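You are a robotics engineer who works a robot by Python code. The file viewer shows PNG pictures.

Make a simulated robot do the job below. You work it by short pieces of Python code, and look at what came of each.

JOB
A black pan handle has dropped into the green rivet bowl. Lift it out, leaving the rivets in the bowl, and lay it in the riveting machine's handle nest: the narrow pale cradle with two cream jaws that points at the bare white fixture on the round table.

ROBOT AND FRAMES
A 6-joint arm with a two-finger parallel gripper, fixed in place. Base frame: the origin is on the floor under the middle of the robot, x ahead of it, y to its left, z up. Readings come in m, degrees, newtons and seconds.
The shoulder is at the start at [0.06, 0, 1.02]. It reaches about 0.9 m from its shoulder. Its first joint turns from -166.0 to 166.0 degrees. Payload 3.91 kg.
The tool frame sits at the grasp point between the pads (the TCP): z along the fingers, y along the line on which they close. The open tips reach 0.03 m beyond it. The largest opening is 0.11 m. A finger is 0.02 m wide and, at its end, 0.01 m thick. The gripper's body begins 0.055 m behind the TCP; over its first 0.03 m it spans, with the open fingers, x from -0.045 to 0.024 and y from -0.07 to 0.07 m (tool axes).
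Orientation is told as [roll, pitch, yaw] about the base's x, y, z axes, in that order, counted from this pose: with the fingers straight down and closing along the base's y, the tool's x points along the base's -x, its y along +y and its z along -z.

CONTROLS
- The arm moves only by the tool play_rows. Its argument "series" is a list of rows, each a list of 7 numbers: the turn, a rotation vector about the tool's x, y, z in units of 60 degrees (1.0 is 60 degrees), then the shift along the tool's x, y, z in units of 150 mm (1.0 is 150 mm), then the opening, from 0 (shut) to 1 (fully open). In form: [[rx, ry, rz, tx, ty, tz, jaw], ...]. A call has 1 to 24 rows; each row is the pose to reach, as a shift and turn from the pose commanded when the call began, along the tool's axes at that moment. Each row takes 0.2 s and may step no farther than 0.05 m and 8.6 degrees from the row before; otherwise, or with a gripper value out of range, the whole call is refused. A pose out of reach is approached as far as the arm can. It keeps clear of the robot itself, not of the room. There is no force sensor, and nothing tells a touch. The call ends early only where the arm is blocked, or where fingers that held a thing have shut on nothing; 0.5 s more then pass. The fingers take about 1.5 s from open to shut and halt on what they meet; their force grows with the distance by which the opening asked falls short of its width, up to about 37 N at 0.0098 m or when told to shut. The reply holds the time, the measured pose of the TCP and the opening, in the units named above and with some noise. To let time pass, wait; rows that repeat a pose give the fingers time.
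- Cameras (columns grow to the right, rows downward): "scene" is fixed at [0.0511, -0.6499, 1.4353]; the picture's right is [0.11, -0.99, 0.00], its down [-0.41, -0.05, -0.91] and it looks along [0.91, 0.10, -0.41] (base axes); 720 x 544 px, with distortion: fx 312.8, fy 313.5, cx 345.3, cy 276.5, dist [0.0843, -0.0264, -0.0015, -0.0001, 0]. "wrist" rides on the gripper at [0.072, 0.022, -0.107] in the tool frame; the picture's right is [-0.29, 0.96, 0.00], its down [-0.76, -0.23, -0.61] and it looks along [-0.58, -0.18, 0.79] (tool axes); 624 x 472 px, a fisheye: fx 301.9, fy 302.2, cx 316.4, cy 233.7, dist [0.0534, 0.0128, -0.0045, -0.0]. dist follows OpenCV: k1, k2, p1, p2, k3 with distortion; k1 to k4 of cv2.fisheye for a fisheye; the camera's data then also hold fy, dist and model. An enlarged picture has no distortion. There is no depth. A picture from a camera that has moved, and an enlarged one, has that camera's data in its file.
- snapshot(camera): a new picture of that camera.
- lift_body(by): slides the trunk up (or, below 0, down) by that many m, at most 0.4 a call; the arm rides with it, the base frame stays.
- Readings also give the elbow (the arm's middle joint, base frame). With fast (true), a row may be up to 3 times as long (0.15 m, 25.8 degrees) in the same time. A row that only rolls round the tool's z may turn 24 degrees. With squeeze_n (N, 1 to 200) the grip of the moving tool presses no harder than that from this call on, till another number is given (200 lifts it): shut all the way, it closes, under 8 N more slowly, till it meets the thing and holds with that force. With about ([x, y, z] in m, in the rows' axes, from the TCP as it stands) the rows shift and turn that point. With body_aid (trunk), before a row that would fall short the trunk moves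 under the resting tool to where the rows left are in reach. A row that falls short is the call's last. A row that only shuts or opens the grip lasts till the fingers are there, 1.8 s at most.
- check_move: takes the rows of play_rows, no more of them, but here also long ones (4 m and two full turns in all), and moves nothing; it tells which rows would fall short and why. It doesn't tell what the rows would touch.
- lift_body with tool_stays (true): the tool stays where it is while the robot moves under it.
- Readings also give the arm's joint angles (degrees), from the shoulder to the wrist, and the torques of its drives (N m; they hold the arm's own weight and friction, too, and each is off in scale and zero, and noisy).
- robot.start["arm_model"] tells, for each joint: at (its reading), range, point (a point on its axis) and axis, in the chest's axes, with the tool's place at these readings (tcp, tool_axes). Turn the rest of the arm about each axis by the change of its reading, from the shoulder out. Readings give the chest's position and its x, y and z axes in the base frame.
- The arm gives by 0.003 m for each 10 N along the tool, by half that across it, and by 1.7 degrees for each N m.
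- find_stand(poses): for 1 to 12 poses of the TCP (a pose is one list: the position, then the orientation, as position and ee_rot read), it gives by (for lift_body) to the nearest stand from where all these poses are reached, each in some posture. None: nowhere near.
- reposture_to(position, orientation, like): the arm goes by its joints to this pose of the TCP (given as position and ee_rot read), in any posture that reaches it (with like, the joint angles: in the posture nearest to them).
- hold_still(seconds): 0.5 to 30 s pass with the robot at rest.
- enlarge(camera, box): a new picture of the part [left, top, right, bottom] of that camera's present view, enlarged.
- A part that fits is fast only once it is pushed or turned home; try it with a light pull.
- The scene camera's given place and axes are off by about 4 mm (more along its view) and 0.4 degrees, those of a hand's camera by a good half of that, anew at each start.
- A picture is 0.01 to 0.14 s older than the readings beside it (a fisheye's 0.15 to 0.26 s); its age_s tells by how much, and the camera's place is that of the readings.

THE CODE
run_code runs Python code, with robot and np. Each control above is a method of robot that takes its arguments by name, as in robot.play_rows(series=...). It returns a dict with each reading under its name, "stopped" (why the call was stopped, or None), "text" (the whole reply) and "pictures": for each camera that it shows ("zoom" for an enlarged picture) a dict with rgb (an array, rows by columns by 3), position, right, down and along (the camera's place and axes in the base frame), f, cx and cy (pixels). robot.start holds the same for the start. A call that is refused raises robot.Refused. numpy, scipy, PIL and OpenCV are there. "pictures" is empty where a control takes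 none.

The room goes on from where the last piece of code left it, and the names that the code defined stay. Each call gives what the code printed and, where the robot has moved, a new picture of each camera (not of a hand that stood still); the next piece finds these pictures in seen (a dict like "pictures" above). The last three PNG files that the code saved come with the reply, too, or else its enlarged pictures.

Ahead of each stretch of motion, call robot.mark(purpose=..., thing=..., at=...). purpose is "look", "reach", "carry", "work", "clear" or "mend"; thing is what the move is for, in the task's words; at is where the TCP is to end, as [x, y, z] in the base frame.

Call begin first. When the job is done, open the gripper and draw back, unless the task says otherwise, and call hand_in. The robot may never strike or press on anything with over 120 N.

Request:
begin()

```text
The code runs in /workdir/runs/start0.
time: 0.0
position: [0.4051, -0.2383, 1.109]
ee_rot: [0.0, 0.0, 0.0]
finger_gap: 0.11
joint angles: [34.7, 18.5, 0.0, 76.7, 0.0, 84.8, -34.7]
joint torques: [-1.16, -11.84, 0.16, -7.11, -0.01, 0.04, 0.19]
elbow: [0.1294, -0.0503, 1.3736]
trunk travel left (down, up): [-0.46, 0.13]
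chest position: [-0.0006, -0.0017, 1.0204]
chest axes: [[1.0, -0.0002, -0.0004], [0.0002, 1.0, 0.0], [0.0004, 0.0, 1.0]]
at 0 s; pictures: scene, wrist
```

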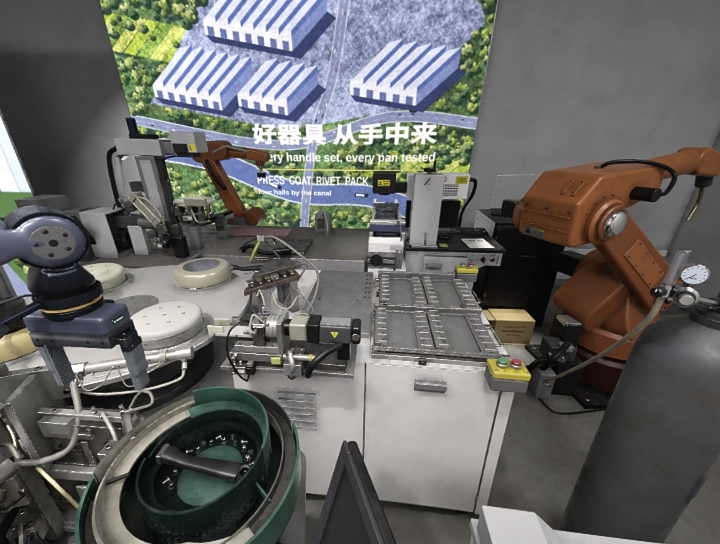

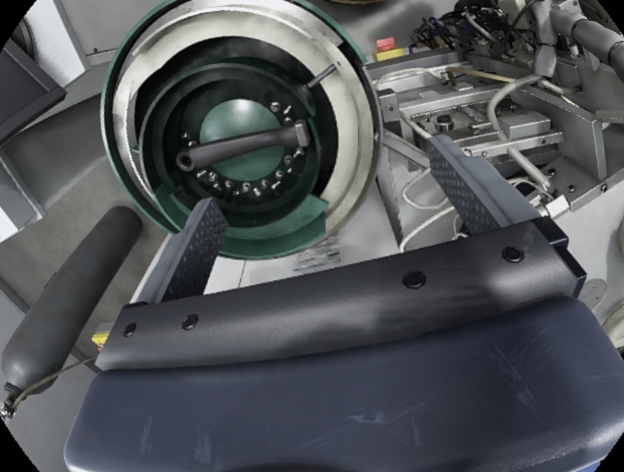

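```python
from PIL import Image
import cv2
s=robot.start
for k,v in s.items():
    if k not in('pictures',): print(k,v)
for c,p in s['pictures'].items():
    print(c,{k:(v if k!='rgb' else v.shape) for k,v in p.items()})
z1=robot.enlarge(camera='scene',box=[120,400,300,536])
z2=robot.enlarge(camera='scene',box=[160,240,380,406])
z3=robot.enlarge(camera='wrist',box=[150,70,350,220])
for z in (z1,z2,z3):
    print({k:(v if k!='rgb' else v.shape) for k,v in z['pictures']['zoom'].items()})
```

```text
stopped None
text time: 0.0
position: [0.4051, -0.2383, 1.109]
ee_rot: [0.0, 0.0, 0.0]
finger_gap: 0.11
joint angles: [34.7, 18.5, 0.0, 76.7, 0.0, 84.8, -34.7]
joint torques: [-1.16, -11.84, 0.16, -7.11, -0.01, 0.04, 0.19]
elbow: [0.1294, -0.0503, 1.3736]
trunk travel left (down, up): [-0.46, 0.13]
chest position: [-0.0006, -0.0017, 1.0204]
chest axes: [[1.0, -0.0002, -0.0004], [0.0002, 1.0, 0.0], [0.0004, 0.0, 1.0]]
time 0.0
position [0.4051, -0.2383, 1.109]
ee_rot [0.0, 0.0, 0.0]
finger_gap 0.11
joint angles [34.7, 18.5, 0.0, 76.7, 0.0, 84.8, -34.7]
joint torques [-1.16, -11.84, 0.16, -7.11, -0.01, 0.04, 0.19]
elbow [0.1294, -0.0503, 1.3736]
trunk travel left (down, up) [-0.46, 0.13]
chest position [-0.0006, -0.0017, 1.0204]
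chest axes [[1.0, -0.0002, -0.0004], [0.0002, 1.0, 0.0], [0.0004, 0.0, 1.0]]
arm_model {'at': [34.71, 18.55, 0.0, 76.68, 0.0, 84.77, -34.7], 'range': [[-164.0, 164.0], [-84.0, 118.0], [0.0, 0.0], [2.0, 152.0], [-164.0, 164.0], [-115.0, 115.0], [-172.0, 172.0]], 'point': [[0.0597, 0.0, -0.1654], [0.0596, 0.0, 0.0002], [0.0881, -0.0197, 0.1037], [0.1313, -0.0497, 0.3548], [0.217, -0.1091, 0.3152], [0.4041, -0.2387, 0.2944], [0.4041, -0.2387, 0.2244]], 'axis': [[0.0004, 0.0, -1.0], [0.5694, 0.822, 0.0002], [0.0, 0.0, 0.0], [0.5694, 0.822, 0.0002], [0.8187, -0.567, -0.0909], [0.5694, 0.822, 0.0001], [0.0003, -0.0001, -1.0]], 'slides': [False, False, False, False, False, False, False], 'tcp': [0.4042, -0.2387, 0.0894], 'tool_axes': [[-1.0, 0.0002, -0.0003], [0.0002, 1.0, -0.0001], [0.0003, -0.0001, -1.0]]}
scene {'position': array([ 0.0511, -0.6499,  1.4353]), 'right': array([ 0.1108, -0.9938,  0.    ]), 'down': array([-0.4087, -0.0455, -0.9116]), 'along': array([ 0.9059,  0.101 , -0.4112]), 'f': 312.8, 'cx': 345.3, 'cy': 276.5, 'fy': 313.5, 'dist': array([ 0.0843, -0.0264, -0.0015, -0.0001,  0.    ]), 'model': 'radial', 'age_s': 0.111, 'rgb': (544, 720, 3)}
wrist {'position': array([ 0.334 , -0.2175,  1.2146]), 'right': array([0.2899, 0.9571, 0.001 ]), 'down': array([ 0.76  , -0.2308,  0.6076]), 'along': array([ 0.5818, -0.1754, -0.7942]), 'f': 301.9, 'cx': 316.4, 'cy': 233.7, 'fy': 302.2, 'dist': array([ 0.0534,  0.0128, -0.0045, -0.    ]), 'model': 'fisheye', 'age_s': 0.236, 'rgb': (472, 624, 3)}
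{'position': array([ 0.0511, -0.6499,  1.4353]), 'right': array([ 0.1108, -0.9938,  0.    ]), 'down': array([-0.4087, -0.0455, -0.9116]), 'along': array([ 0.9059,  0.101 , -0.4112]), 'f': 1302.7, 'cx': 901.0, 'cy': -492.2, 'age_s': 0.111, 'rgb': (546, 720, 3)}
{'position': array([ 0.0511, -0.6499,  1.4353]), 'right': array([ 0.1108, -0.9938,  0.    ]), 'down': array([-0.4087, -0.0455, -0.9116]), 'along': array([ 0.9059,  0.101 , -0.4112]), 'f': 1042.5, 'cx': 603.0, 'cy': 121.0, 'age_s': 0.111, 'rgb': (546, 720, 3)}
{'position': array([ 0.334 , -0.2175,  1.2146]), 'right': array([0.2899, 0.9571, 0.001 ]), 'down': array([ 0.76  , -0.2308,  0.6076]), 'along': array([ 0.5818, -0.1754, -0.7942]), 'f': 796.8, 'cx': 527.0, 'cy': 589.1, 'age_s': 0.236, 'rgb': (624, 624, 3)}
at 0 s; pictures: 002_zoom.png, 003_zoom.png, 004_zoom.png
```

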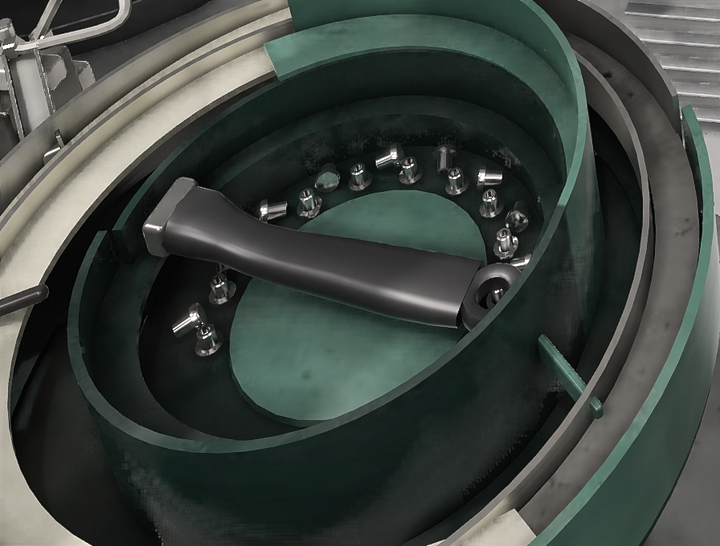

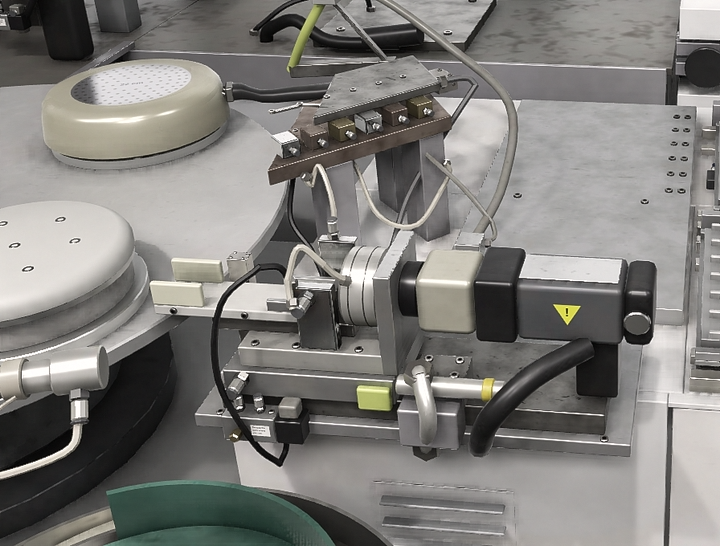

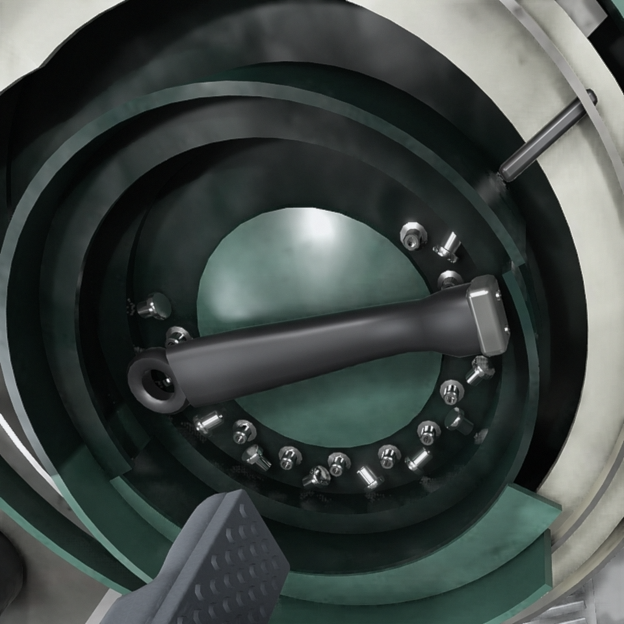

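```python
def ray(p,u,v):
    fx=p['f']; fy=p.get('fy',fx)
    K=np.array([[fx,0,p['cx']],[0,fy,p['cy']],[0,0,1.]])
    pt=np.array([[[u,v]]],float)
    m=p.get('model')
    if m=='fisheye': x,y=cv2.fisheye.undistortPoints(pt,K,np.array(p['dist'],float))[0,0]
    elif m=='radial': x,y=cv2.undistortPoints(pt,K,np.array(p['dist'],float))[0,0]
    else: x,y=(u-p['cx'])/fx,(v-p['cy'])/fy
    d=np.array(p['right'])*x+np.array(p['down'])*y+np.array(p['along'])
    return np.array(p['position'],float),d/np.linalg.norm(d)
def tri(*rs):
    A=np.zeros((3,3));b=np.zeros(3)
    for o,d in rs:
        M=np.eye(3)-np.outer(d,d);A+=M;b+=M@o
    x=np.linalg.solve(A,b)
    return x,[round(float(np.linalg.norm(np.cross(x-o,d))),4) for o,d in rs]
def atz(r,z):
    o,d=r;return o+d*(z-o[2])/d[2]
def proj(p,X):
    X=np.atleast_2d(np.array(X,float))-np.array(p['position'])
    C=np.stack([X@np.array(p['right']),X@np.array(p['down']),X@np.array(p['along'])],1)
    fx=p['f']; fy=p.get('fy',fx)
    K=np.array([[fx,0,p['cx']],[0,fy,p['cy']],[0,0,1.]])
    m=p.get('model')
    if m=='fisheye': return cv2.fisheye.projectPoints(C[None],np.zeros(3),np.zeros(3),K,np.array(p['dist'],float))[0][0]
    D=np.array(p['dist'],float) if m=='radial' else np.zeros(5)
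    return cv2.projectPoints(C,np.zeros(3),np.zeros(3),K,D)[0][:,0]
np.set_printoptions(precision=4,suppress=True)
Z1,Z2,Z3=[z['pictures']['zoom'] for z in (z1,z2,z3)]
print('ring',tri(ray(Z1,494,293),ray(Z3,157,380)))
print('metal top',tri(ray(Z1,168,203),ray(Z3,484,319)))
print('metal c1',tri(ray(Z1,146,226),ray(Z3,480,290)))
print('metal c2',tri(ray(Z1,186,180),ray(Z3,492,350)))
print('rivet',tri(ray(Z1,205,333),ray(Z3,412,241)))
print('wall top end',tri(ray(Z1,104,233),ray(Z3,520,262)))
print('rod',tri(ray(Z1,44,292),ray(Z3,505,174)))
z4=robot.enlarge(camera='scene',box=[190,295,290,370]); Z4=z4['pictures']['zoom']
z5=robot.enlarge(camera='scene',box=[0,220,260,416]); Z5=z5['pictures']['zoom']
z6=robot.enlarge(camera='scene',box=[145,430,255,510]); Z6=z6['pictures']['zoom']
```

```text
ring (array([ 0.4237, -0.4219,  0.8646]), [0.0012, 0.0012])
metal top (array([ 0.432 , -0.2648,  0.8913]), [0.0018, 0.0018])
metal c1 (array([ 0.4202, -0.2624,  0.8915]), [0.0022, 0.0022])
metal c2 (array([ 0.4448, -0.2657,  0.8912]), [0.0021, 0.0021])
rivet (array([ 0.4043, -0.2905,  0.8452]), [0.0023, 0.0023])
wall top end (array([ 0.4155, -0.2444,  0.8899]), [0.0018, 0.0018])
rod (array([ 0.3838, -0.2402,  0.8939]), [0.0017, 0.0017])
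at 0 s; pictures: 005_zoom.png, 006_zoom.png, 007_zoom.png
```

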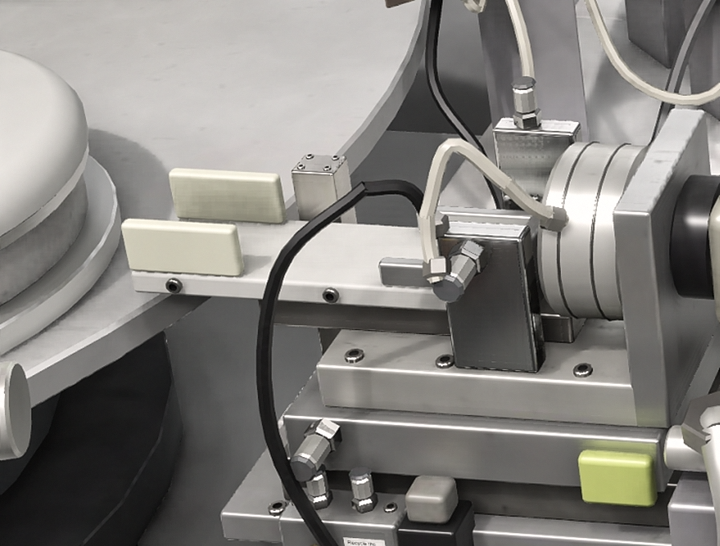

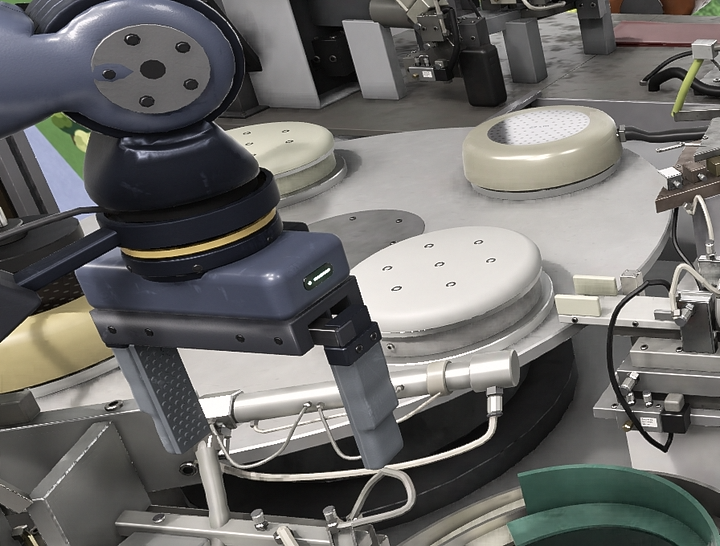

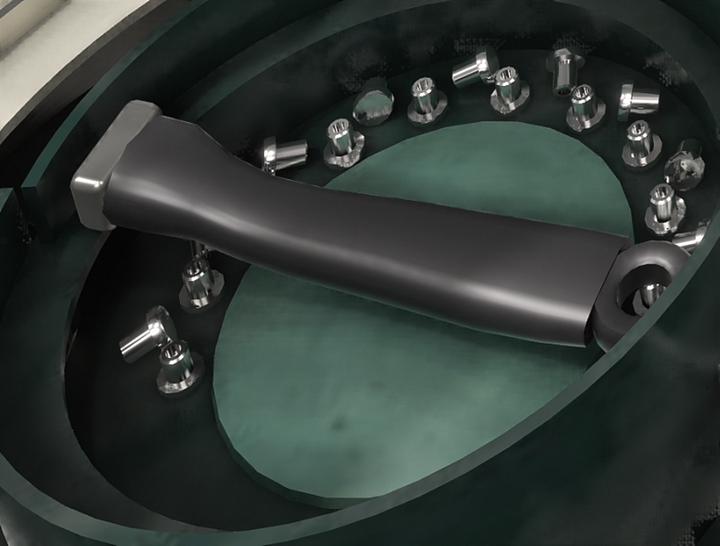

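```python
pts={'nearjaw top L':(123,222),'nearjaw top R':(236,228),'nearjaw bot L':(130,269),'nearjaw bot R':(240,276),'farjaw top L':(170,171),'farjaw top R':(279,177),'farjaw bot L':(177,217),'farjaw bot R':(283,223),'cradle near edge R':(440,290),'cradle far edge R':(418,228),'pad L top':(380,260),'pad L bot':(383,284),'sensor top':(320,163)}
for z in (0.90,0.95):
    print(z)
    for k,v in pts.items(): print('  ',k,atz(ray(Z4,*v),z))
z7=robot.enlarge(camera='wrist',box=[470,150,624,380]); Z7=z7['pictures']['zoom']
z8=robot.enlarge(camera='wrist',box=[165,95,325,200]); Z8=z8['pictures']['zoom']
z9=robot.enlarge(camera='scene',box=[200,305,275,355]); Z9=z9['pictures']['zoom']
```

```text
0.9
   nearjaw top L [ 0.8211 -0.1407  0.9   ]
   nearjaw top R [ 0.822  -0.1901  0.9   ]
   nearjaw bot L [ 0.7885 -0.161   0.9   ]
   nearjaw bot R [ 0.7887 -0.2078  0.9   ]
   farjaw top L [ 0.8617 -0.1408  0.9   ]
   farjaw top R [ 0.8623 -0.1903  0.9   ]
   farjaw bot L [ 0.8273 -0.1614  0.9   ]
   farjaw bot R [ 0.8278 -0.208   0.9   ]
   cradle near edge R [ 0.7882 -0.2921  0.9   ]
   cradle far edge R [ 0.8305 -0.2659  0.9   ]
   pad L top [ 0.806  -0.2596  0.9   ]
   pad L bot [ 0.7897 -0.2677  0.9   ]
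   sensor top [ 0.8753 -0.2031  0.9   ]
0.95
   nearjaw top L [ 0.7492 -0.1882  0.95  ]
   nearjaw top R [ 0.75  -0.233  0.95 ]
   nearjaw bot L [ 0.7196 -0.2067  0.95  ]
   nearjaw bot R [ 0.7198 -0.2491  0.95  ]
   farjaw top L [ 0.786  -0.1883  0.95  ]
   farjaw top R [ 0.7865 -0.2332  0.95  ]
   farjaw bot L [ 0.7548 -0.2071  0.95  ]
   farjaw bot R [ 0.7553 -0.2492  0.95  ]
   cradle near edge R [ 0.7194 -0.3255  0.95  ]
   cradle far edge R [ 0.7577 -0.3018  0.95  ]
   pad L top [ 0.7355 -0.296   0.95  ]
   pad L bot [ 0.7207 -0.3034  0.95  ]
   sensor top [ 0.7983 -0.2448  0.95  ]
at 0 s; pictures: 008_zoom.png, 009_zoom.png, 010_zoom.png
```

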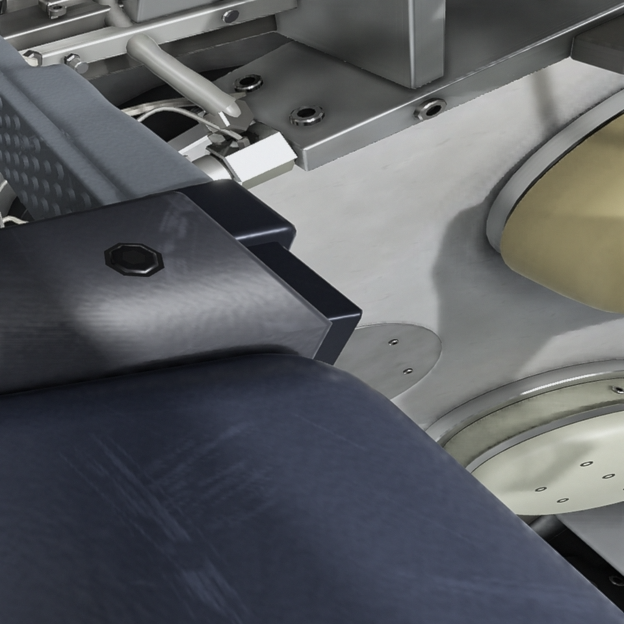

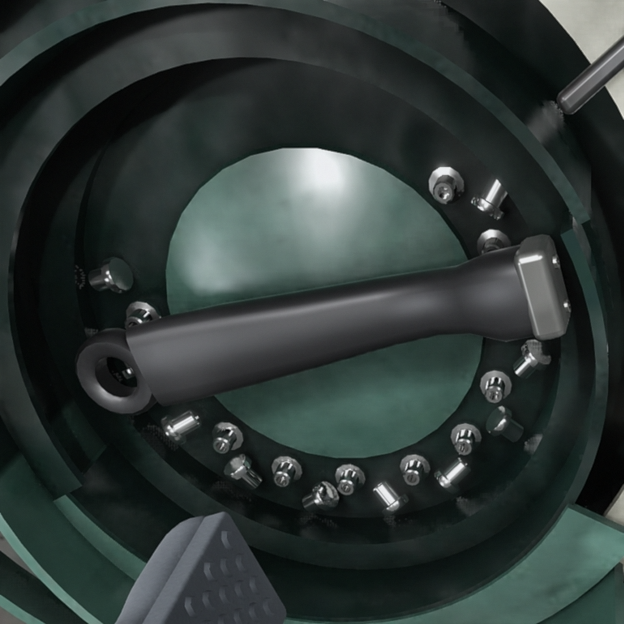

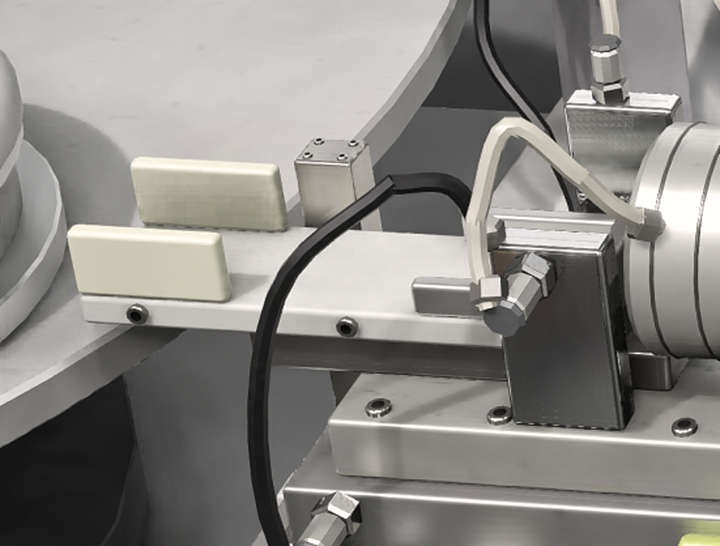

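```python
from scipy.spatial.transform import Rotation as Rot, Slerp
R0=np.diag([-1.,1,-1])
def Rof(e): return Rot.from_euler('xyz',e,degrees=True).as_matrix()@R0
def eof(R): return Rot.from_matrix(R@R0.T).as_euler('xyz',degrees=True)
W0=robot.start['pictures']['wrist']; S0=robot.start['pictures']['scene']
p0=np.array(robot.start['position'])
def wcam(p,R):
    c=dict(W0); c.pop('rgb')
    c['position']=np.array(p)+R@np.array([0.072,0.022,-0.107])
    for k in('right','down','along'): c[k]=R@R0.T@W0[k]
    return c
for z in (1.0,1.04,1.08):
    c=wcam([0.428,-0.35,z],Rof([0,0,87]))
    print(z,proj(c,[[0.78,-0.18,0.93],[0.78,-0.33,0.93],[0.428,-0.345,0.87]]).round())
cmd={'p':p0.copy(),'R':R0.copy(),'j':1.0}
def rows_of(poses):
    rows=[]
    for p,R,j in poses:
        rv=Rot.from_matrix(cmd['R'].T@R).as_rotvec(degrees=True)/60
        t=cmd['R'].T@(np.array(p)-cmd['p'])/0.15
        rows.append([float(x) for x in (*rv,*t,j)])
    return rows
def line(p,R,j,n,ease=True):
    sl=Slerp([0,1],Rot.from_matrix([cmd['R'],R])); out=[]
    for i in range(1,n+1):
        s=i/n
        if ease: s=0.5*s+0.5*(3*s*s-2*s**3)
        out.append((cmd['p']+(np.array(p)-cmd['p'])*s,sl(min(s,1)).as_matrix(),cmd['j']+(j-cmd['j'])*s))
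    return out
def play(poses,**kw):
    r=robot.play_rows(series=rows_of(poses),**kw)
    cmd['p'],cmd['R'],cmd['j']=np.array(poses[-1][0],float),poses[-1][1],poses[-1][2]
    print(r['text']); return r
P=line([0.428,-0.355,1.04],Rof([0,0,87]),0.6,14)
print(robot.check_move(series=rows_of(P))['text'])
print(robot.find_stand(poses=[[0.428,-0.345,0.88,0,0,87],[0.78,-0.26,0.95,0,0,90],[0.78,-0.26,1.05,0,0,90]])['text'])
```

```text
1.0 [[122. 358.]
 [ 41. 287.]
 [318. 134.]]
1.04 [[132. 335.]
 [ 59. 264.]
 [318. 120.]]
1.08 [[142. 314.]
 [ 75. 244.]
 [318. 110.]]
every row is in reach
by: None
at 0 s; pictures: scene, wrist
```

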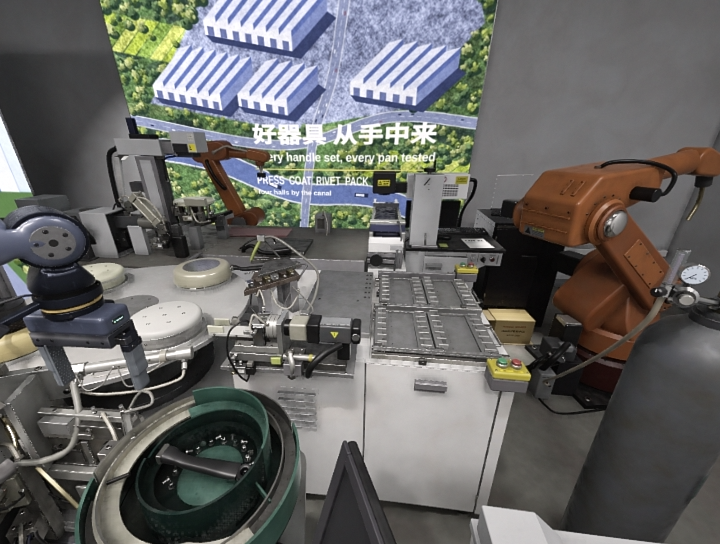

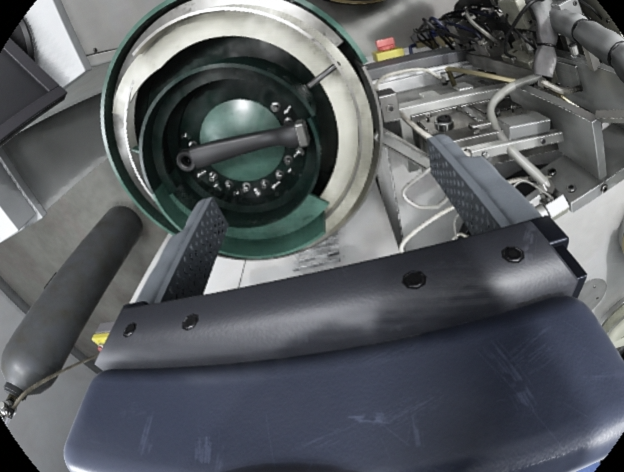

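```python
for a in [(357,216),(399,219)]:
    for b in [(393,342),(408,371)]:
        print(a,b,tri(ray(Z5,*a),ray(Z7,*b)))
for a in [(245,132),(287,131),(290,141),(252,153)]:
    for b in [(541,489),(563,500),(587,464),(608,476)]:
        print(a,b,tri(ray(Z5,*a),ray(Z7,*b)))
print(tri(ray(Z5,114,405),ray(Z7,307,114)))
print(tri(ray(Z5,188,467),ray(Z7,248,82)))
for z in (0.93,0.95,0.97,0.99,1.01):
    m=atz(ray(Z4,300,252),z); print(m,np.hypot(m[0]-0.06,m[1]))
```

```text
(357, 216) (393, 342) (array([2.0052, 1.1837, 0.2658]), [0.0259, 0.0259])
(357, 216) (408, 371) (array([1.8234, 1.004 , 0.4115]), [0.01, 0.01])
(399, 219) (393, 342) (array([ 7.0954,  5.4858, -2.7127]), [0.0283, 0.0283])
(399, 219) (408, 371) (array([2.3898, 1.4278, 0.094 ]), [0.0489, 0.0489])
(245, 132) (541, 489) (array([0.9216, 0.2671, 1.0221]), [0.0124, 0.0124])
(245, 132) (563, 500) (array([0.9301, 0.2775, 1.0232]), [0.0072, 0.0072])
(245, 132) (587, 464) (array([1.1577, 0.5184, 0.9172]), [0.0081, 0.0081])
(245, 132) (608, 476) (array([1.138 , 0.5013, 0.9322]), [0.0012, 0.0012])
(287, 131) (541, 489) (array([1.1599, 0.4554, 0.9281]), [0.0004, 0.0004])
(287, 131) (563, 500) (array([1.1371, 0.4383, 0.9434]), [0.0074, 0.0074])
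(287, 131) (587, 464) (array([1.5351, 0.8392, 0.7634]), [0.0116, 0.0116])
(287, 131) (608, 476) (array([1.3945, 0.7095, 0.8303]), [0.0201, 0.0201])
(290, 141) (541, 489) (array([1.106 , 0.4069, 0.942 ]), [0.0068, 0.0068])
(290, 141) (563, 500) (array([1.0719, 0.3793, 0.9615]), [0.0132, 0.0132])
(290, 141) (587, 464) (array([1.3821, 0.6955, 0.8167]), [0.0189, 0.0189])
(290, 141) (608, 476) (array([1.2461, 0.5697, 0.8814]), [0.0258, 0.0258])
(252, 153) (541, 489) (array([0.8778, 0.2262, 1.0269]), [0.0009, 0.0009])
(252, 153) (563, 500) (array([0.8692, 0.2205, 1.0346]), [0.0038, 0.0038])
(252, 153) (587, 464) (array([1.0517, 0.4156, 0.9456]), [0.0055, 0.0055])
(252, 153) (608, 476) (array([1.0058, 0.3727, 0.9709]), [0.011, 0.011])
(array([ 0.4653, -0.0518,  1.0443]), [0.0069, 0.0069])
(array([0.5784, 0.0768, 0.8647]), [0.0022, 0.0022])
[ 0.7655 -0.2483  0.93  ] 0.7479266075211889
[ 0.7372 -0.2642  0.95  ] 0.7269401746149109
[ 0.709  -0.2801  0.97  ] 0.7068198090656117
[ 0.6807 -0.296   0.99  ] 0.6876415383710659
[ 0.6524 -0.3119  1.01  ] 0.669486329872756
at 0 s; pictures: none, as the robot has not moved
```

```python
def Rtool(head_deg,slope,roll,lean):
    # handle frame: x across, y toward metal end, z up
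    H=Rot.from_euler('ZX',[head_deg,slope],degrees=True).as_matrix()
    G=Rot.from_euler('YX',[-roll,-lean],degrees=True).as_matrix()@Rof([0,0,90])
    return H@G
Rg=Rtool(-3,7,17,17); print(Rg,eof(Rg))
pg=np.array([0.428,-0.345,0.872])-0.02*Rg[:,2]
pre=pg-0.14*Rg[:,2]; print(pre)
c=wcam(pre,Rg); print(proj(c,[[0.81,-0.16,0.90],[0.81,-0.33,0.90],[0.428,-0.345,0.87],[0.424,-0.435,0.86]]).round())
P=line(pre,Rg,0.6,14)
ck=robot.check_move(series=rows_of(P)); print(ck['text'])
if 'every row' in ck['text']:
    robot.mark(purpose='reach',thing='black pan handle',at=[float(x) for x in pre])
    r=play(P)
```

```text
[[-0.1368 -0.9531  0.2699]
 [-0.9774  0.0856 -0.1931]
 [ 0.161  -0.2902 -0.9433]] [-17.0992   9.2631  82.0313]
[ 0.3848 -0.3141  1.0229]
[[161. 306.]
 [106. 225.]
 [317. 118.]
 [287.  24.]]
every row is in reach
time: 3.3
position: [0.3843, -0.3148, 1.0228]
ee_rot: [-17.1, 9.0, 82.1]
finger_gap: 0.0661
joint angles: [45.8, 18.4, 0.0, 94.4, 4.7, 48.3, -131.8]
joint torques: [-0.78, -11.57, 0.26, -6.64, 0.11, -0.3, 0.13]
elbow: [0.1219, -0.0607, 1.3747]
joints allow a turn about the tool's z of: [300.0, -40.0]
trunk travel left (down, up): [-0.46, 0.13]
chest position: [-0.0007, -0.0018, 1.0204]
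chest axes: [[1.0, 0.0, -0.0003], [0.0, 1.0, 0.0001], [0.0003, -0.0001, 1.0]]
at 3 s; pictures: scene, wrist
```

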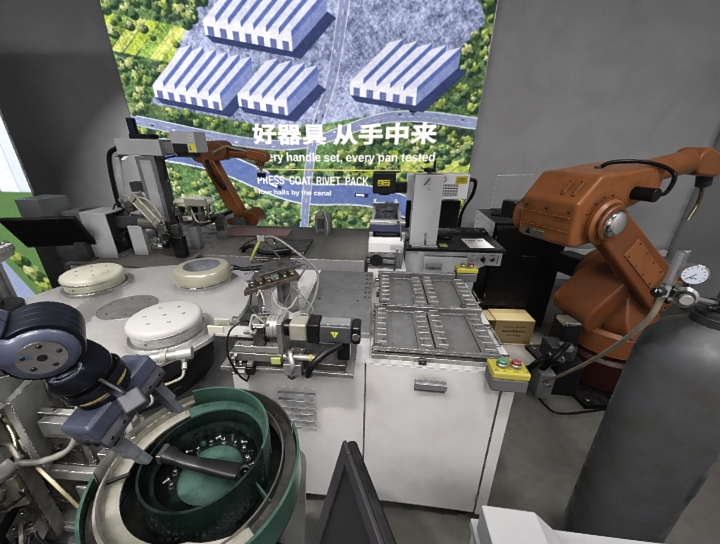

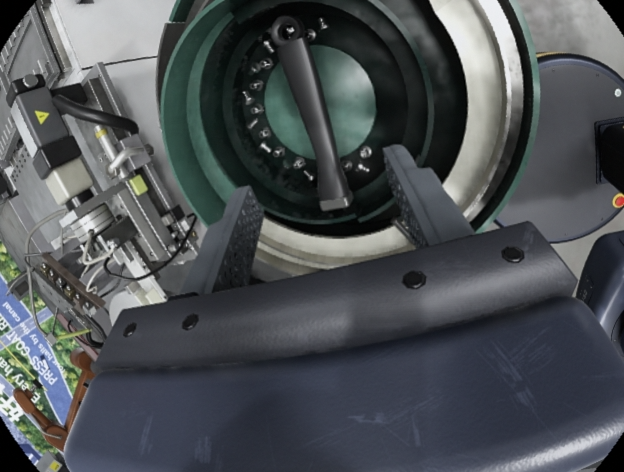

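```python
W1=seen['wrist']; S1=seen['scene']
A1=robot.enlarge(camera='wrist',box=[70,160,220,320])['pictures']['zoom']
A2=robot.enlarge(camera='wrist',box=[210,5,420,225])['pictures']['zoom']
A3=robot.enlarge(camera='wrist',box=[90,220,185,315])['pictures']['zoom']
for a in (A1,A2,A3): print({k:(v if k!='rgb' else v.shape) for k,v in a.items()})
```

```text
{'position': array([ 0.3242, -0.3625,  1.1277]), 'right': array([-0.8734,  0.3647, -0.3228]), 'down': array([0.1576, 0.8389, 0.5211]), 'along': array([ 0.4607,  0.4042, -0.7902]), 'f': 886.8, 'cx': 915.4, 'cy': 287.3, 'age_s': 0.222, 'rgb': (624, 624, 3)}
{'position': array([ 0.3242, -0.3625,  1.1277]), 'right': array([-0.8734,  0.3647, -0.3228]), 'down': array([0.1576, 0.8389, 0.5211]), 'along': array([ 0.4607,  0.4042, -0.7902]), 'f': 684.3, 'cx': 316.1, 'cy': 643.4, 'age_s': 0.222, 'rgb': (624, 624, 3)}
{'position': array([ 0.3242, -0.3625,  1.1277]), 'right': array([-0.8734,  0.3647, -0.3228]), 'down': array([0.1576, 0.8389, 0.5211]), 'along': array([ 0.4607,  0.4042, -0.7902]), 'f': 1380.1, 'cx': 1258.3, 'cy': 123.1, 'age_s': 0.222, 'rgb': (624, 624, 3)}
at 3 s; pictures: 017_zoom.png, 018_zoom.png, 019_zoom.png
```

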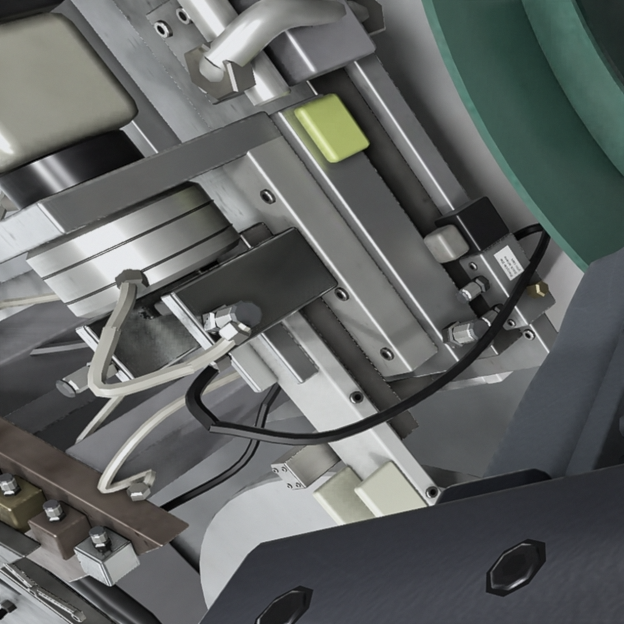

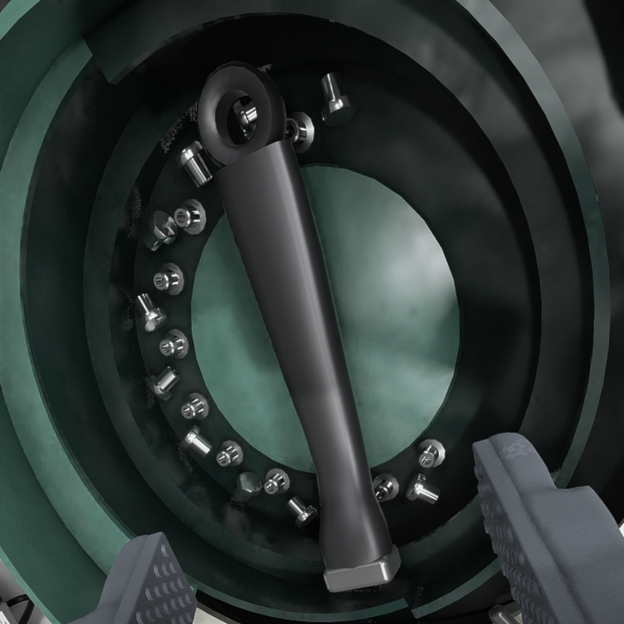

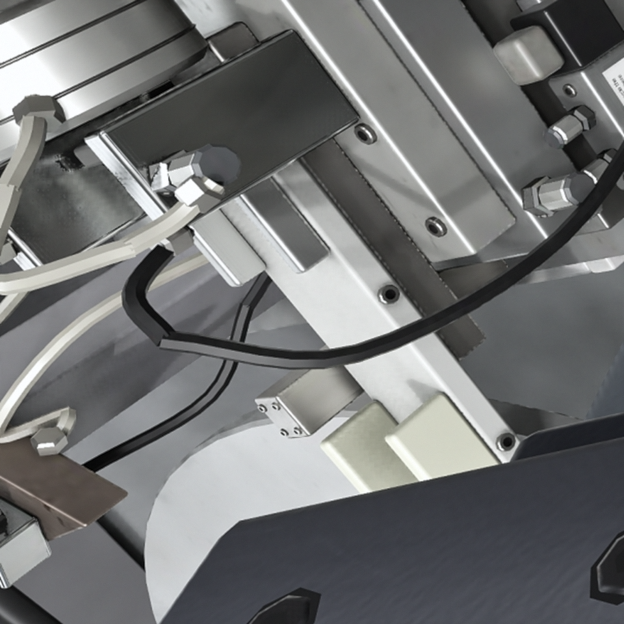

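```python
pr={'screw1':((137,314),(506,441)),'screw2':((346,327),(390,294)),'basescrew1':((378,407),(435,226)),'basescrew2':((499,414),(364,132)),
'nearjaw topR':((220,233),(390,439)),'nearjaw botR':((227,302),(442,392)),'farjaw topR':((277,167),(324,445)),'farjaw botR':((285,231),(376,402)),
'sensor top':((331,150),(280,418)),'cable kink':((391,183),(166,339)),'pad L top':((414,280),(304,270)),'pad L bot':((417,312),(329,250)),
'block top near -y':((600,250),(102,132)),'block bot near -y':((624,430),(293,30)),'block bot near +y':((513,424),(358,119)),'fitting':((505,318),(218,163)),'hose top':((645,225),(36,110))}
for k,(a,b) in pr.items(): print(k,tri(ray(Z9,*a),ray(A3,*b)))
print('handle')
print('ring',tri(ray(Z6,647,288),ray(Z8,115,372),ray(A2,240,116)), tri(ray(Z8,115,372),ray(A2,240,116)))
print('metal -x corner',tri(ray(Z6,76,180),ray(Z8,541,254),ray(A2,388,579)))
print('rivet a',tri(ray(Z6,174,349),ray(Z8,445,193),ray(A2,427,460)),tri(ray(Z8,445,193),ray(A2,427,460)))
print('rivet b',tri(ray(Z6,339,124),ray(Z8,494,395),ray(A2,270,488)),tri(ray(Z8,494,395),ray(A2,270,488)))
print('rivet c',tri(ray(Z6,664,188),ray(Z8,222,444),ray(A2,182,217)),tri(ray(Z8,222,444),ray(A2,182,217)))
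```

```text
screw1 (array([ 0.8058, -0.1663,  0.8819]), [0.0017, 0.0017])
screw2 (array([ 0.8104, -0.232 ,  0.8793]), [0.0019, 0.0019])
basescrew1 (array([ 0.7989, -0.2444,  0.8588]), [0.002, 0.002])
basescrew2 (array([ 0.8   , -0.2831,  0.8584]), [0.0019, 0.0019])
nearjaw topR (array([ 0.8198, -0.1902,  0.9046]), [0.002, 0.002])
nearjaw botR (array([ 0.8096, -0.1944,  0.8864]), [0.0021, 0.0021])
farjaw topR (array([ 0.8576, -0.1912,  0.9055]), [0.0023, 0.0023])
farjaw botR (array([ 0.8517, -0.1933,  0.8855]), [0.0027, 0.0027])
sensor top (array([ 0.8677, -0.2053,  0.9065]), [0.002, 0.002])
cable kink (array([ 0.7874, -0.2663,  0.9481]), [0.0014, 0.0014])
pad L top (array([ 0.8175, -0.2532,  0.8931]), [0.0014, 0.0014])
pad L bot (array([ 0.8122, -0.2552,  0.8853]), [0.0017, 0.0017])
block top near -y (array([ 0.8017, -0.3217,  0.9197]), [0.0015, 0.0015])
block bot near -y (array([ 0.8015, -0.322 ,  0.8554]), [0.0026, 0.0026])
block bot near +y (array([ 0.7965, -0.2886,  0.8586]), [0.0027, 0.0027])
fitting (array([ 0.7738, -0.302 ,  0.9133]), [0.0018, 0.0018])
hose top (array([ 0.8058, -0.3349,  0.9272]), [0.0018, 0.0018])
handle
ring (array([ 0.4234, -0.4236,  0.8658]), [0.0019, 0.0022, 0.0029]) (array([ 0.4284, -0.43  ,  0.8521]), [0.0002, 0.0002])
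metal -x corner (array([ 0.422 , -0.2608,  0.8877]), [0.0024, 0.0019, 0.0016])
rivet a (array([ 0.4047, -0.2916,  0.8457]), [0.0026, 0.0023, 0.0025]) (array([ 0.407 , -0.2925,  0.8388]), [0.0013, 0.0013])
rivet b (array([ 0.4775, -0.3004,  0.8468]), [0.003, 0.0022, 0.0021]) (array([ 0.4814, -0.3015,  0.841 ]), [0.0007, 0.0007])
rivet c (array([ 0.4655, -0.4098,  0.8491]), [0.0023, 0.0022, 0.003]) (array([ 0.4719, -0.4151,  0.8365]), [0.0001, 0.0001])
at 3 s; pictures: none, as the robot has not moved
```

```python
B1=robot.enlarge(camera='scene',box=[70,370,200,470])['pictures']['zoom']
B2=robot.enlarge(camera='scene',box=[145,430,255,510])['pictures']['zoom']
B3=robot.enlarge(camera='wrist',box=[290,140,380,230])['pictures']['zoom']
for i in range(3):
    q=robot.snapshot(camera='wrist'); print(q['position'],q['ee_rot'],q['finger_gap'],q['pictures']['wrist']['position'],q['pictures']['wrist']['along'])
for n,b in (('b1',B1),('b2',B2),('b3',B3)): Image.fromarray(b['rgb']).save(n+'.png')
```

```text
Traceback (most recent call last):
  File "code9", line 6, in <module>
    q=robot.snapshot(camera='wrist'); print(q['position'],q['ee_rot'],q['finger_gap'],q['pictures']['wrist']['position'],q['pictures']['wrist']['along'])
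                                            ~^^^^^^^^^^^^
KeyError: 'position'
at 3 s; pictures: 020_zoom.png, 021_zoom.png, 022_zoom.png
```

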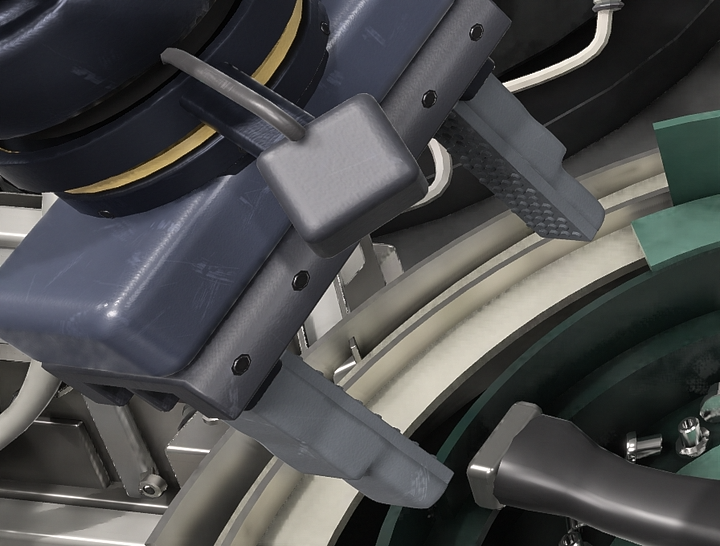

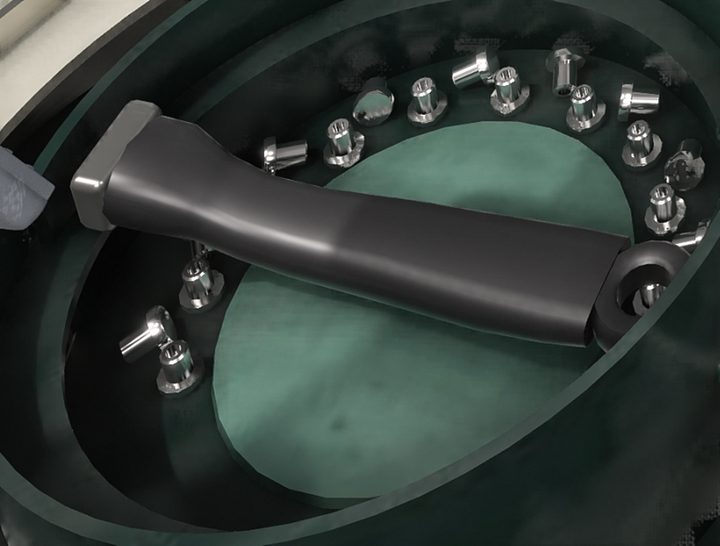

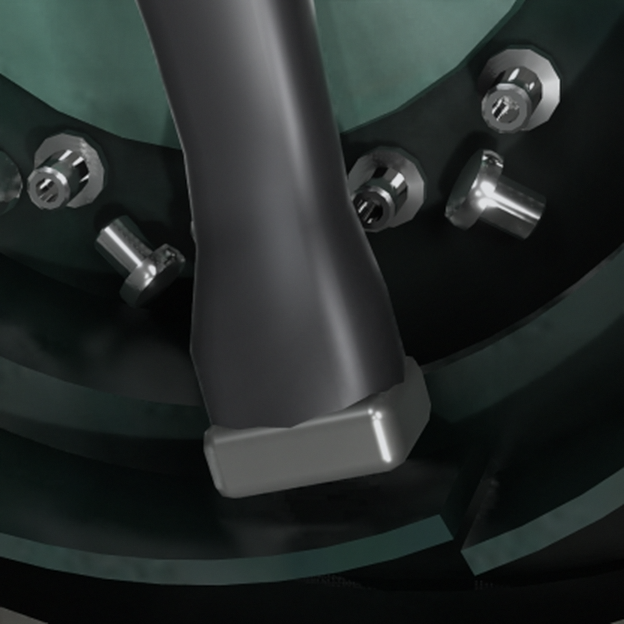

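```python
from PIL import ImageDraw
def sheet(items,name,h=16,k=5,cols=7):
    n=len(items); rows=(n+cols-1)//cols; S=(2*h+1)*k
    im=Image.new('RGB',(cols*S,rows*S))
    for i,(lab,p,(u,v)) in enumerate(items):
        U,V=int(round(u)),int(round(v))
        c=Image.fromarray(p['rgb']).crop((U-h,V-h,U+h+1,V+h+1)).resize((S,S),Image.BICUBIC)
        c=Image.fromarray((255*(np.array(c)/255.)**0.75).astype('uint8'))
        d=ImageDraw.Draw(c); x=(u-U+h+.5)*k; y=(v-V+h+.5)*k
        d.line([x-5,y,x+5,y],fill='red'); d.line([x,y-5,x,y+5],fill='red'); d.text((2,2),f'{lab} {u},{v}',fill='yellow')
        im.paste(c,((i%cols)*S,(i//cols)*S))
    im.save(name)
riv={'a':[(174,349),(445,193),(427,460)],'b':[(339,124),(494,395),(270,488)],'d':[(423,84),(463,447),(223,459)],'e':[(506,73),(411,477),(187,411)],'f':[(581,92),(345,487),(167,348)],'g':[(638,126),(282,478),(162,281)],'c':[(664,188),(222,444),(182,217)]}
it=[]
for i,p in enumerate((Z6,Z8,A2)):
    for k,v in riv.items(): it.append((k,p,v[i]))
gs=[[(131,329),(477,32),(279,341)],[(190,322),(430,99),(240,338)],[(414,280),(301,280),(149,331)],[(512,255),(241,364),(113,328)]]
for i,p in enumerate((W1,B1,Z5)):
    for k,v in enumerate(gs): it.append((k,p,v[i]))
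for k in ('screw1','screw2','basescrew1','basescrew2','sensor top'):
    it+= [(k[:5],Z9,pr[k][0]),(k[:5],A3,pr[k][1])]
sheet(it,'sheet.png')
```

```text
at 3 s; pictures: sheet.png
```

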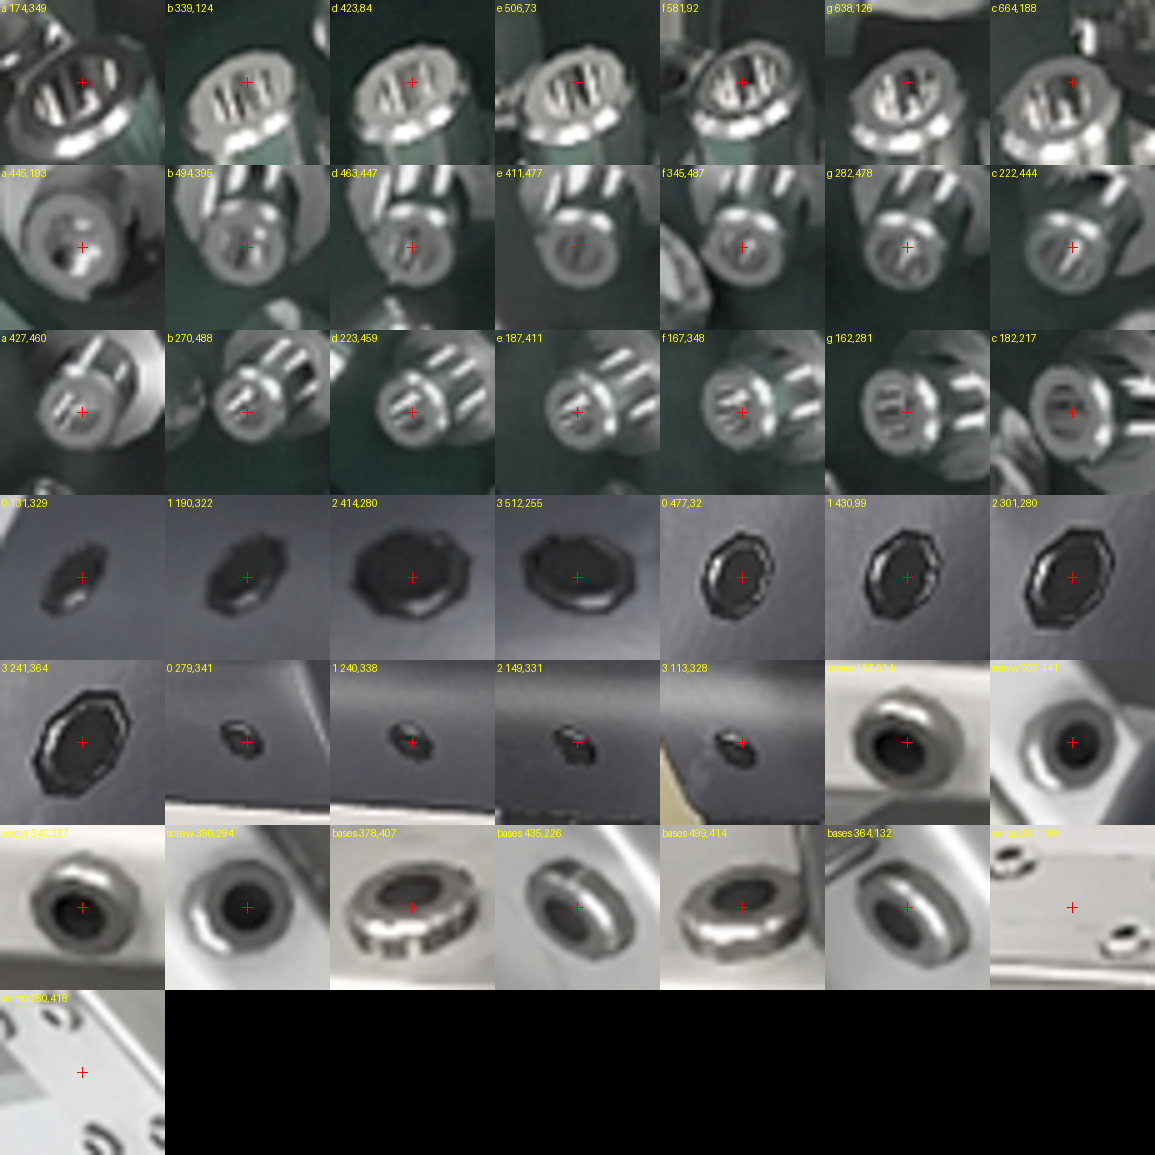

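```python
from scipy.optimize import least_squares
tool={0:(p0,R0),1:(np.array(r['position']),Rof(r['ee_rot']))}
# better orientation from camera axes
def toolR(W): 
    M=np.array([W['right'],W['down'],W['along']]).T; M0=np.array([W0['right'],W0['down'],W0['along']]).T
    return Rot.from_matrix(M@M0.T).as_matrix()@R0
tool[1]=(tool[1][0],toolR(W1)); print(eof(tool[1][1]), tool[0][1].T@(W0['position']-p0), tool[1][1].T@(W1['position']-tool[1][0]))
obs=[] # name, cam('s' or wrist idx), pic, uv
rs={'a':[(172.8,349.8),(443,192),(426,460.3)],'b':[(338.2,125.8),(493.5,395.5),(269.7,487.3)],'d':[(422,84.8),(463.3,448),(222.5,459.3)],'e':[(505.3,74),(411,478.3),(186.7,411.5)],'f':[(581,91.8),(345.3,487.5),(165,347.7)],'g':[(637.3,127.8),(281,479.5),(158.7,281.3)],'c':[(661.3,191.3),(220.8,445.8),(180,217)]}
for k,v in rs.items(): obs+=[(k,'s',Z6,v[0]),(k,0,Z8,v[1]),(k,1,A2,v[2])]
for k,a,b in [('screw1',(135.3,315.3),(507.3,441)),('screw2',(345,328.3),(390,293.7)),('bs1',(377.5,404),(432.8,228.5)),('bs2',(499.3,412),(362,135))]: obs+=[(k,'s',Z9,a),(k,1,A3,b)]
obs+=[('cr1','s',Z5,(245,132)),('cr1',0,Z7,(608,476)),('cr2','s',Z5,(287,131)),('cr2',0,Z7,(541,489))]
gobs=[(1,1,W1,[(129.5,329),(189.8,321),(414,278.8),(512.5,253.5)]),('s',1,B1,[(476.3,32),(429.4,98.7),(300.7,280.4),(241.2,364.3)]),('s',0,Z5,[(277.8,340.6),(239.8,338),(148.7,331.8),(111.8,329.3)])]
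def corr(pic,cam,x):
    c={k:v for k,v in pic.items()}
    if cam=='s': dR=Rot.from_rotvec(x[3:6]).as_matrix(); dp=x[0:3]; fs=x[12]
    else:
        R=tool[cam][1]; e=x[18+6*cam:24+6*cam]
        dR=Rot.from_rotvec(R@x[9:12]+e[3:]).as_matrix(); dp=R@x[6:9]+e[:3]+np.cross(e[3:],pic['position']-tool[cam][0]); fs=x[13]
    c['position']=pic['position']+dp
    for k in('right','down','along'): c[k]=dR@pic[k]
    c['f']=pic['f']*(1+fs)
    if 'fy' in c: c['fy']=pic['fy']*(1+fs)
    return c
def BA(extra=None):
    names=sorted({o[0] for o in obs}); nc=18+6*len(tool)
    X0=np.array([tri(*[ray(o[2],*o[3]) for o in obs if o[0]==n])[0] for n in names])
    x0=np.zeros(nc); x0[14:18]=[0.024,0.058,0.032,-0.063]
    def res(x):
        X=dict(zip(names,x[nc:].reshape(-1,3))); out=[]
        for n,cam,pic,uv in obs: out+=list((proj(corr(pic,cam,x),X[n])[0]-uv)/0.8)
        G=np.array([[x[14],y,x[17]] for y in(-x[15],-x[16],x[16],x[15])])
        for cam,t,pic,uv in gobs:
            e=x[18+6*t:24+6*t]
            Gw=tool[t][0]+e[:3]+G@(Rot.from_rotvec(e[3:]).as_matrix()@tool[t][1]).T
            out+=list(((proj(corr(pic,cam,x),Gw)-np.array(uv))/1.0).ravel())
        out+=list(x[0:3]/0.004)+list(x[3:6]/np.radians(0.35))+list(x[6:9]/0.002)+list(x[9:12]/np.radians(0.2))+list(x[12:14]/0.003)
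        for t in tool: out+=list(x[18+6*t:21+6*t]/0.0005)+list(x[21+6*t:24+6*t]/np.radians(0.08))
        if extra: out+=extra(X)
        return np.array(out)
    so=least_squares(res,np.r_[x0,X0.ravel()],x_scale=0.002)
    x=so.x; sd=np.sqrt(np.diag(np.linalg.inv(so.jac.T@so.jac)))
    print('cost',2*so.cost,len(so.fun)-len(x),'scene',x[:3],np.degrees(x[3:6]),'wrist',x[6:9],np.degrees(x[9:12]),'f',x[12:14],'G',x[14:18])
    for i,n in enumerate(names): print(n,x[nc+3*i:nc+3*i+3],sd[nc+3*i:nc+3*i+3])
    print(so.fun.round(1))
    return x[:nc]
xc=BA()
```

```text
[-17.1128   9.0486  82.1626] [ 0.0711  0.0208 -0.1056] [ 0.0713  0.0228 -0.1063]
cost 47.74248435159731 47 scene [ 0.0021 -0.0036  0.0049] [-0.0987 -0.0766 -0.0099] wrist [-0.0032 -0.0041  0.0013] [-0.23    0.2632 -0.1129] f [ 0.0009 -0.0008] G [ 0.0233  0.046   0.0252 -0.0653]
a [ 0.4064 -0.2939  0.8505] [0.0008 0.0006 0.0026]
b [ 0.4791 -0.3024  0.8497] [0.001  0.0006 0.0027]
bs1 [ 0.8269 -0.2368  0.8442] [0.0043 0.0018 0.0038]
bs2 [ 0.8263 -0.2776  0.8449] [0.004  0.0015 0.0036]
c [ 0.4686 -0.411   0.8501] [0.001  0.0009 0.0027]
cr1 [1.2026 0.5606 0.9072] [0.0265 0.0258 0.011 ]
cr2 [1.2219 0.5082 0.9052] [0.0236 0.0213 0.0098]
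d [ 0.4961 -0.321   0.8495] [0.0011 0.0006 0.0027]
e [ 0.5026 -0.3456  0.8498] [0.0011 0.0007 0.0027]
f [ 0.4991 -0.3724  0.8498] [0.0011 0.0007 0.0027]
g [ 0.4885 -0.3953  0.8501] [0.0011 0.0008 0.0027]
screw1 [ 0.8384 -0.1529  0.8637] [0.0053 0.0028 0.0042]
screw2 [ 0.8372 -0.2244  0.8651] [0.0045 0.0019 0.0037]
[-0.2  0.2 -0.2 -0.1 -0.7  0.2  0.1  0.1 -0.1 -0.8 -1.1  0.4  0.  -0.
  0.1 -1.1 -1.2  0.2 -0.1  0.1  0.1 -0.4 -0.6 -0.   0.   0.1 -0.1  0.2
  0.1  0.1  0.1  0.2 -0.3  0.8  0.7  0.3  0.1  0.5 -0.6  1.1  0.5  0.7
 -0.3 -0.3  0.  -0.5 -0.2 -0.3  0.1 -0.3 -0.2 -0.4  0.2 -0.4 -0.1 -0.3
  0.1 -0.3  1.3  1.4  0.8  0.3  0.1  0.1  0.   0.   0.   0.6  0.8  0.5
  0.7 -0.3 -0.1 -0.3  0.2 -0.  -0.1  0.   0.3 -0.3  0.3 -0.2  0.3  0.4
  0.1  0.2 -0.2 -0.2 -0.4 -0.3  0.5 -0.9  1.2 -0.3 -0.2 -0.  -1.6 -2.1
  0.6 -1.1  1.3 -0.6  0.3 -0.3 -1.3 -1.2  1.   0.1 -0.5  1.6  1.2  1.3
 -1.2 -0.5  0.7 -2. ]
at 3 s; pictures: none, as the robot has not moved
```

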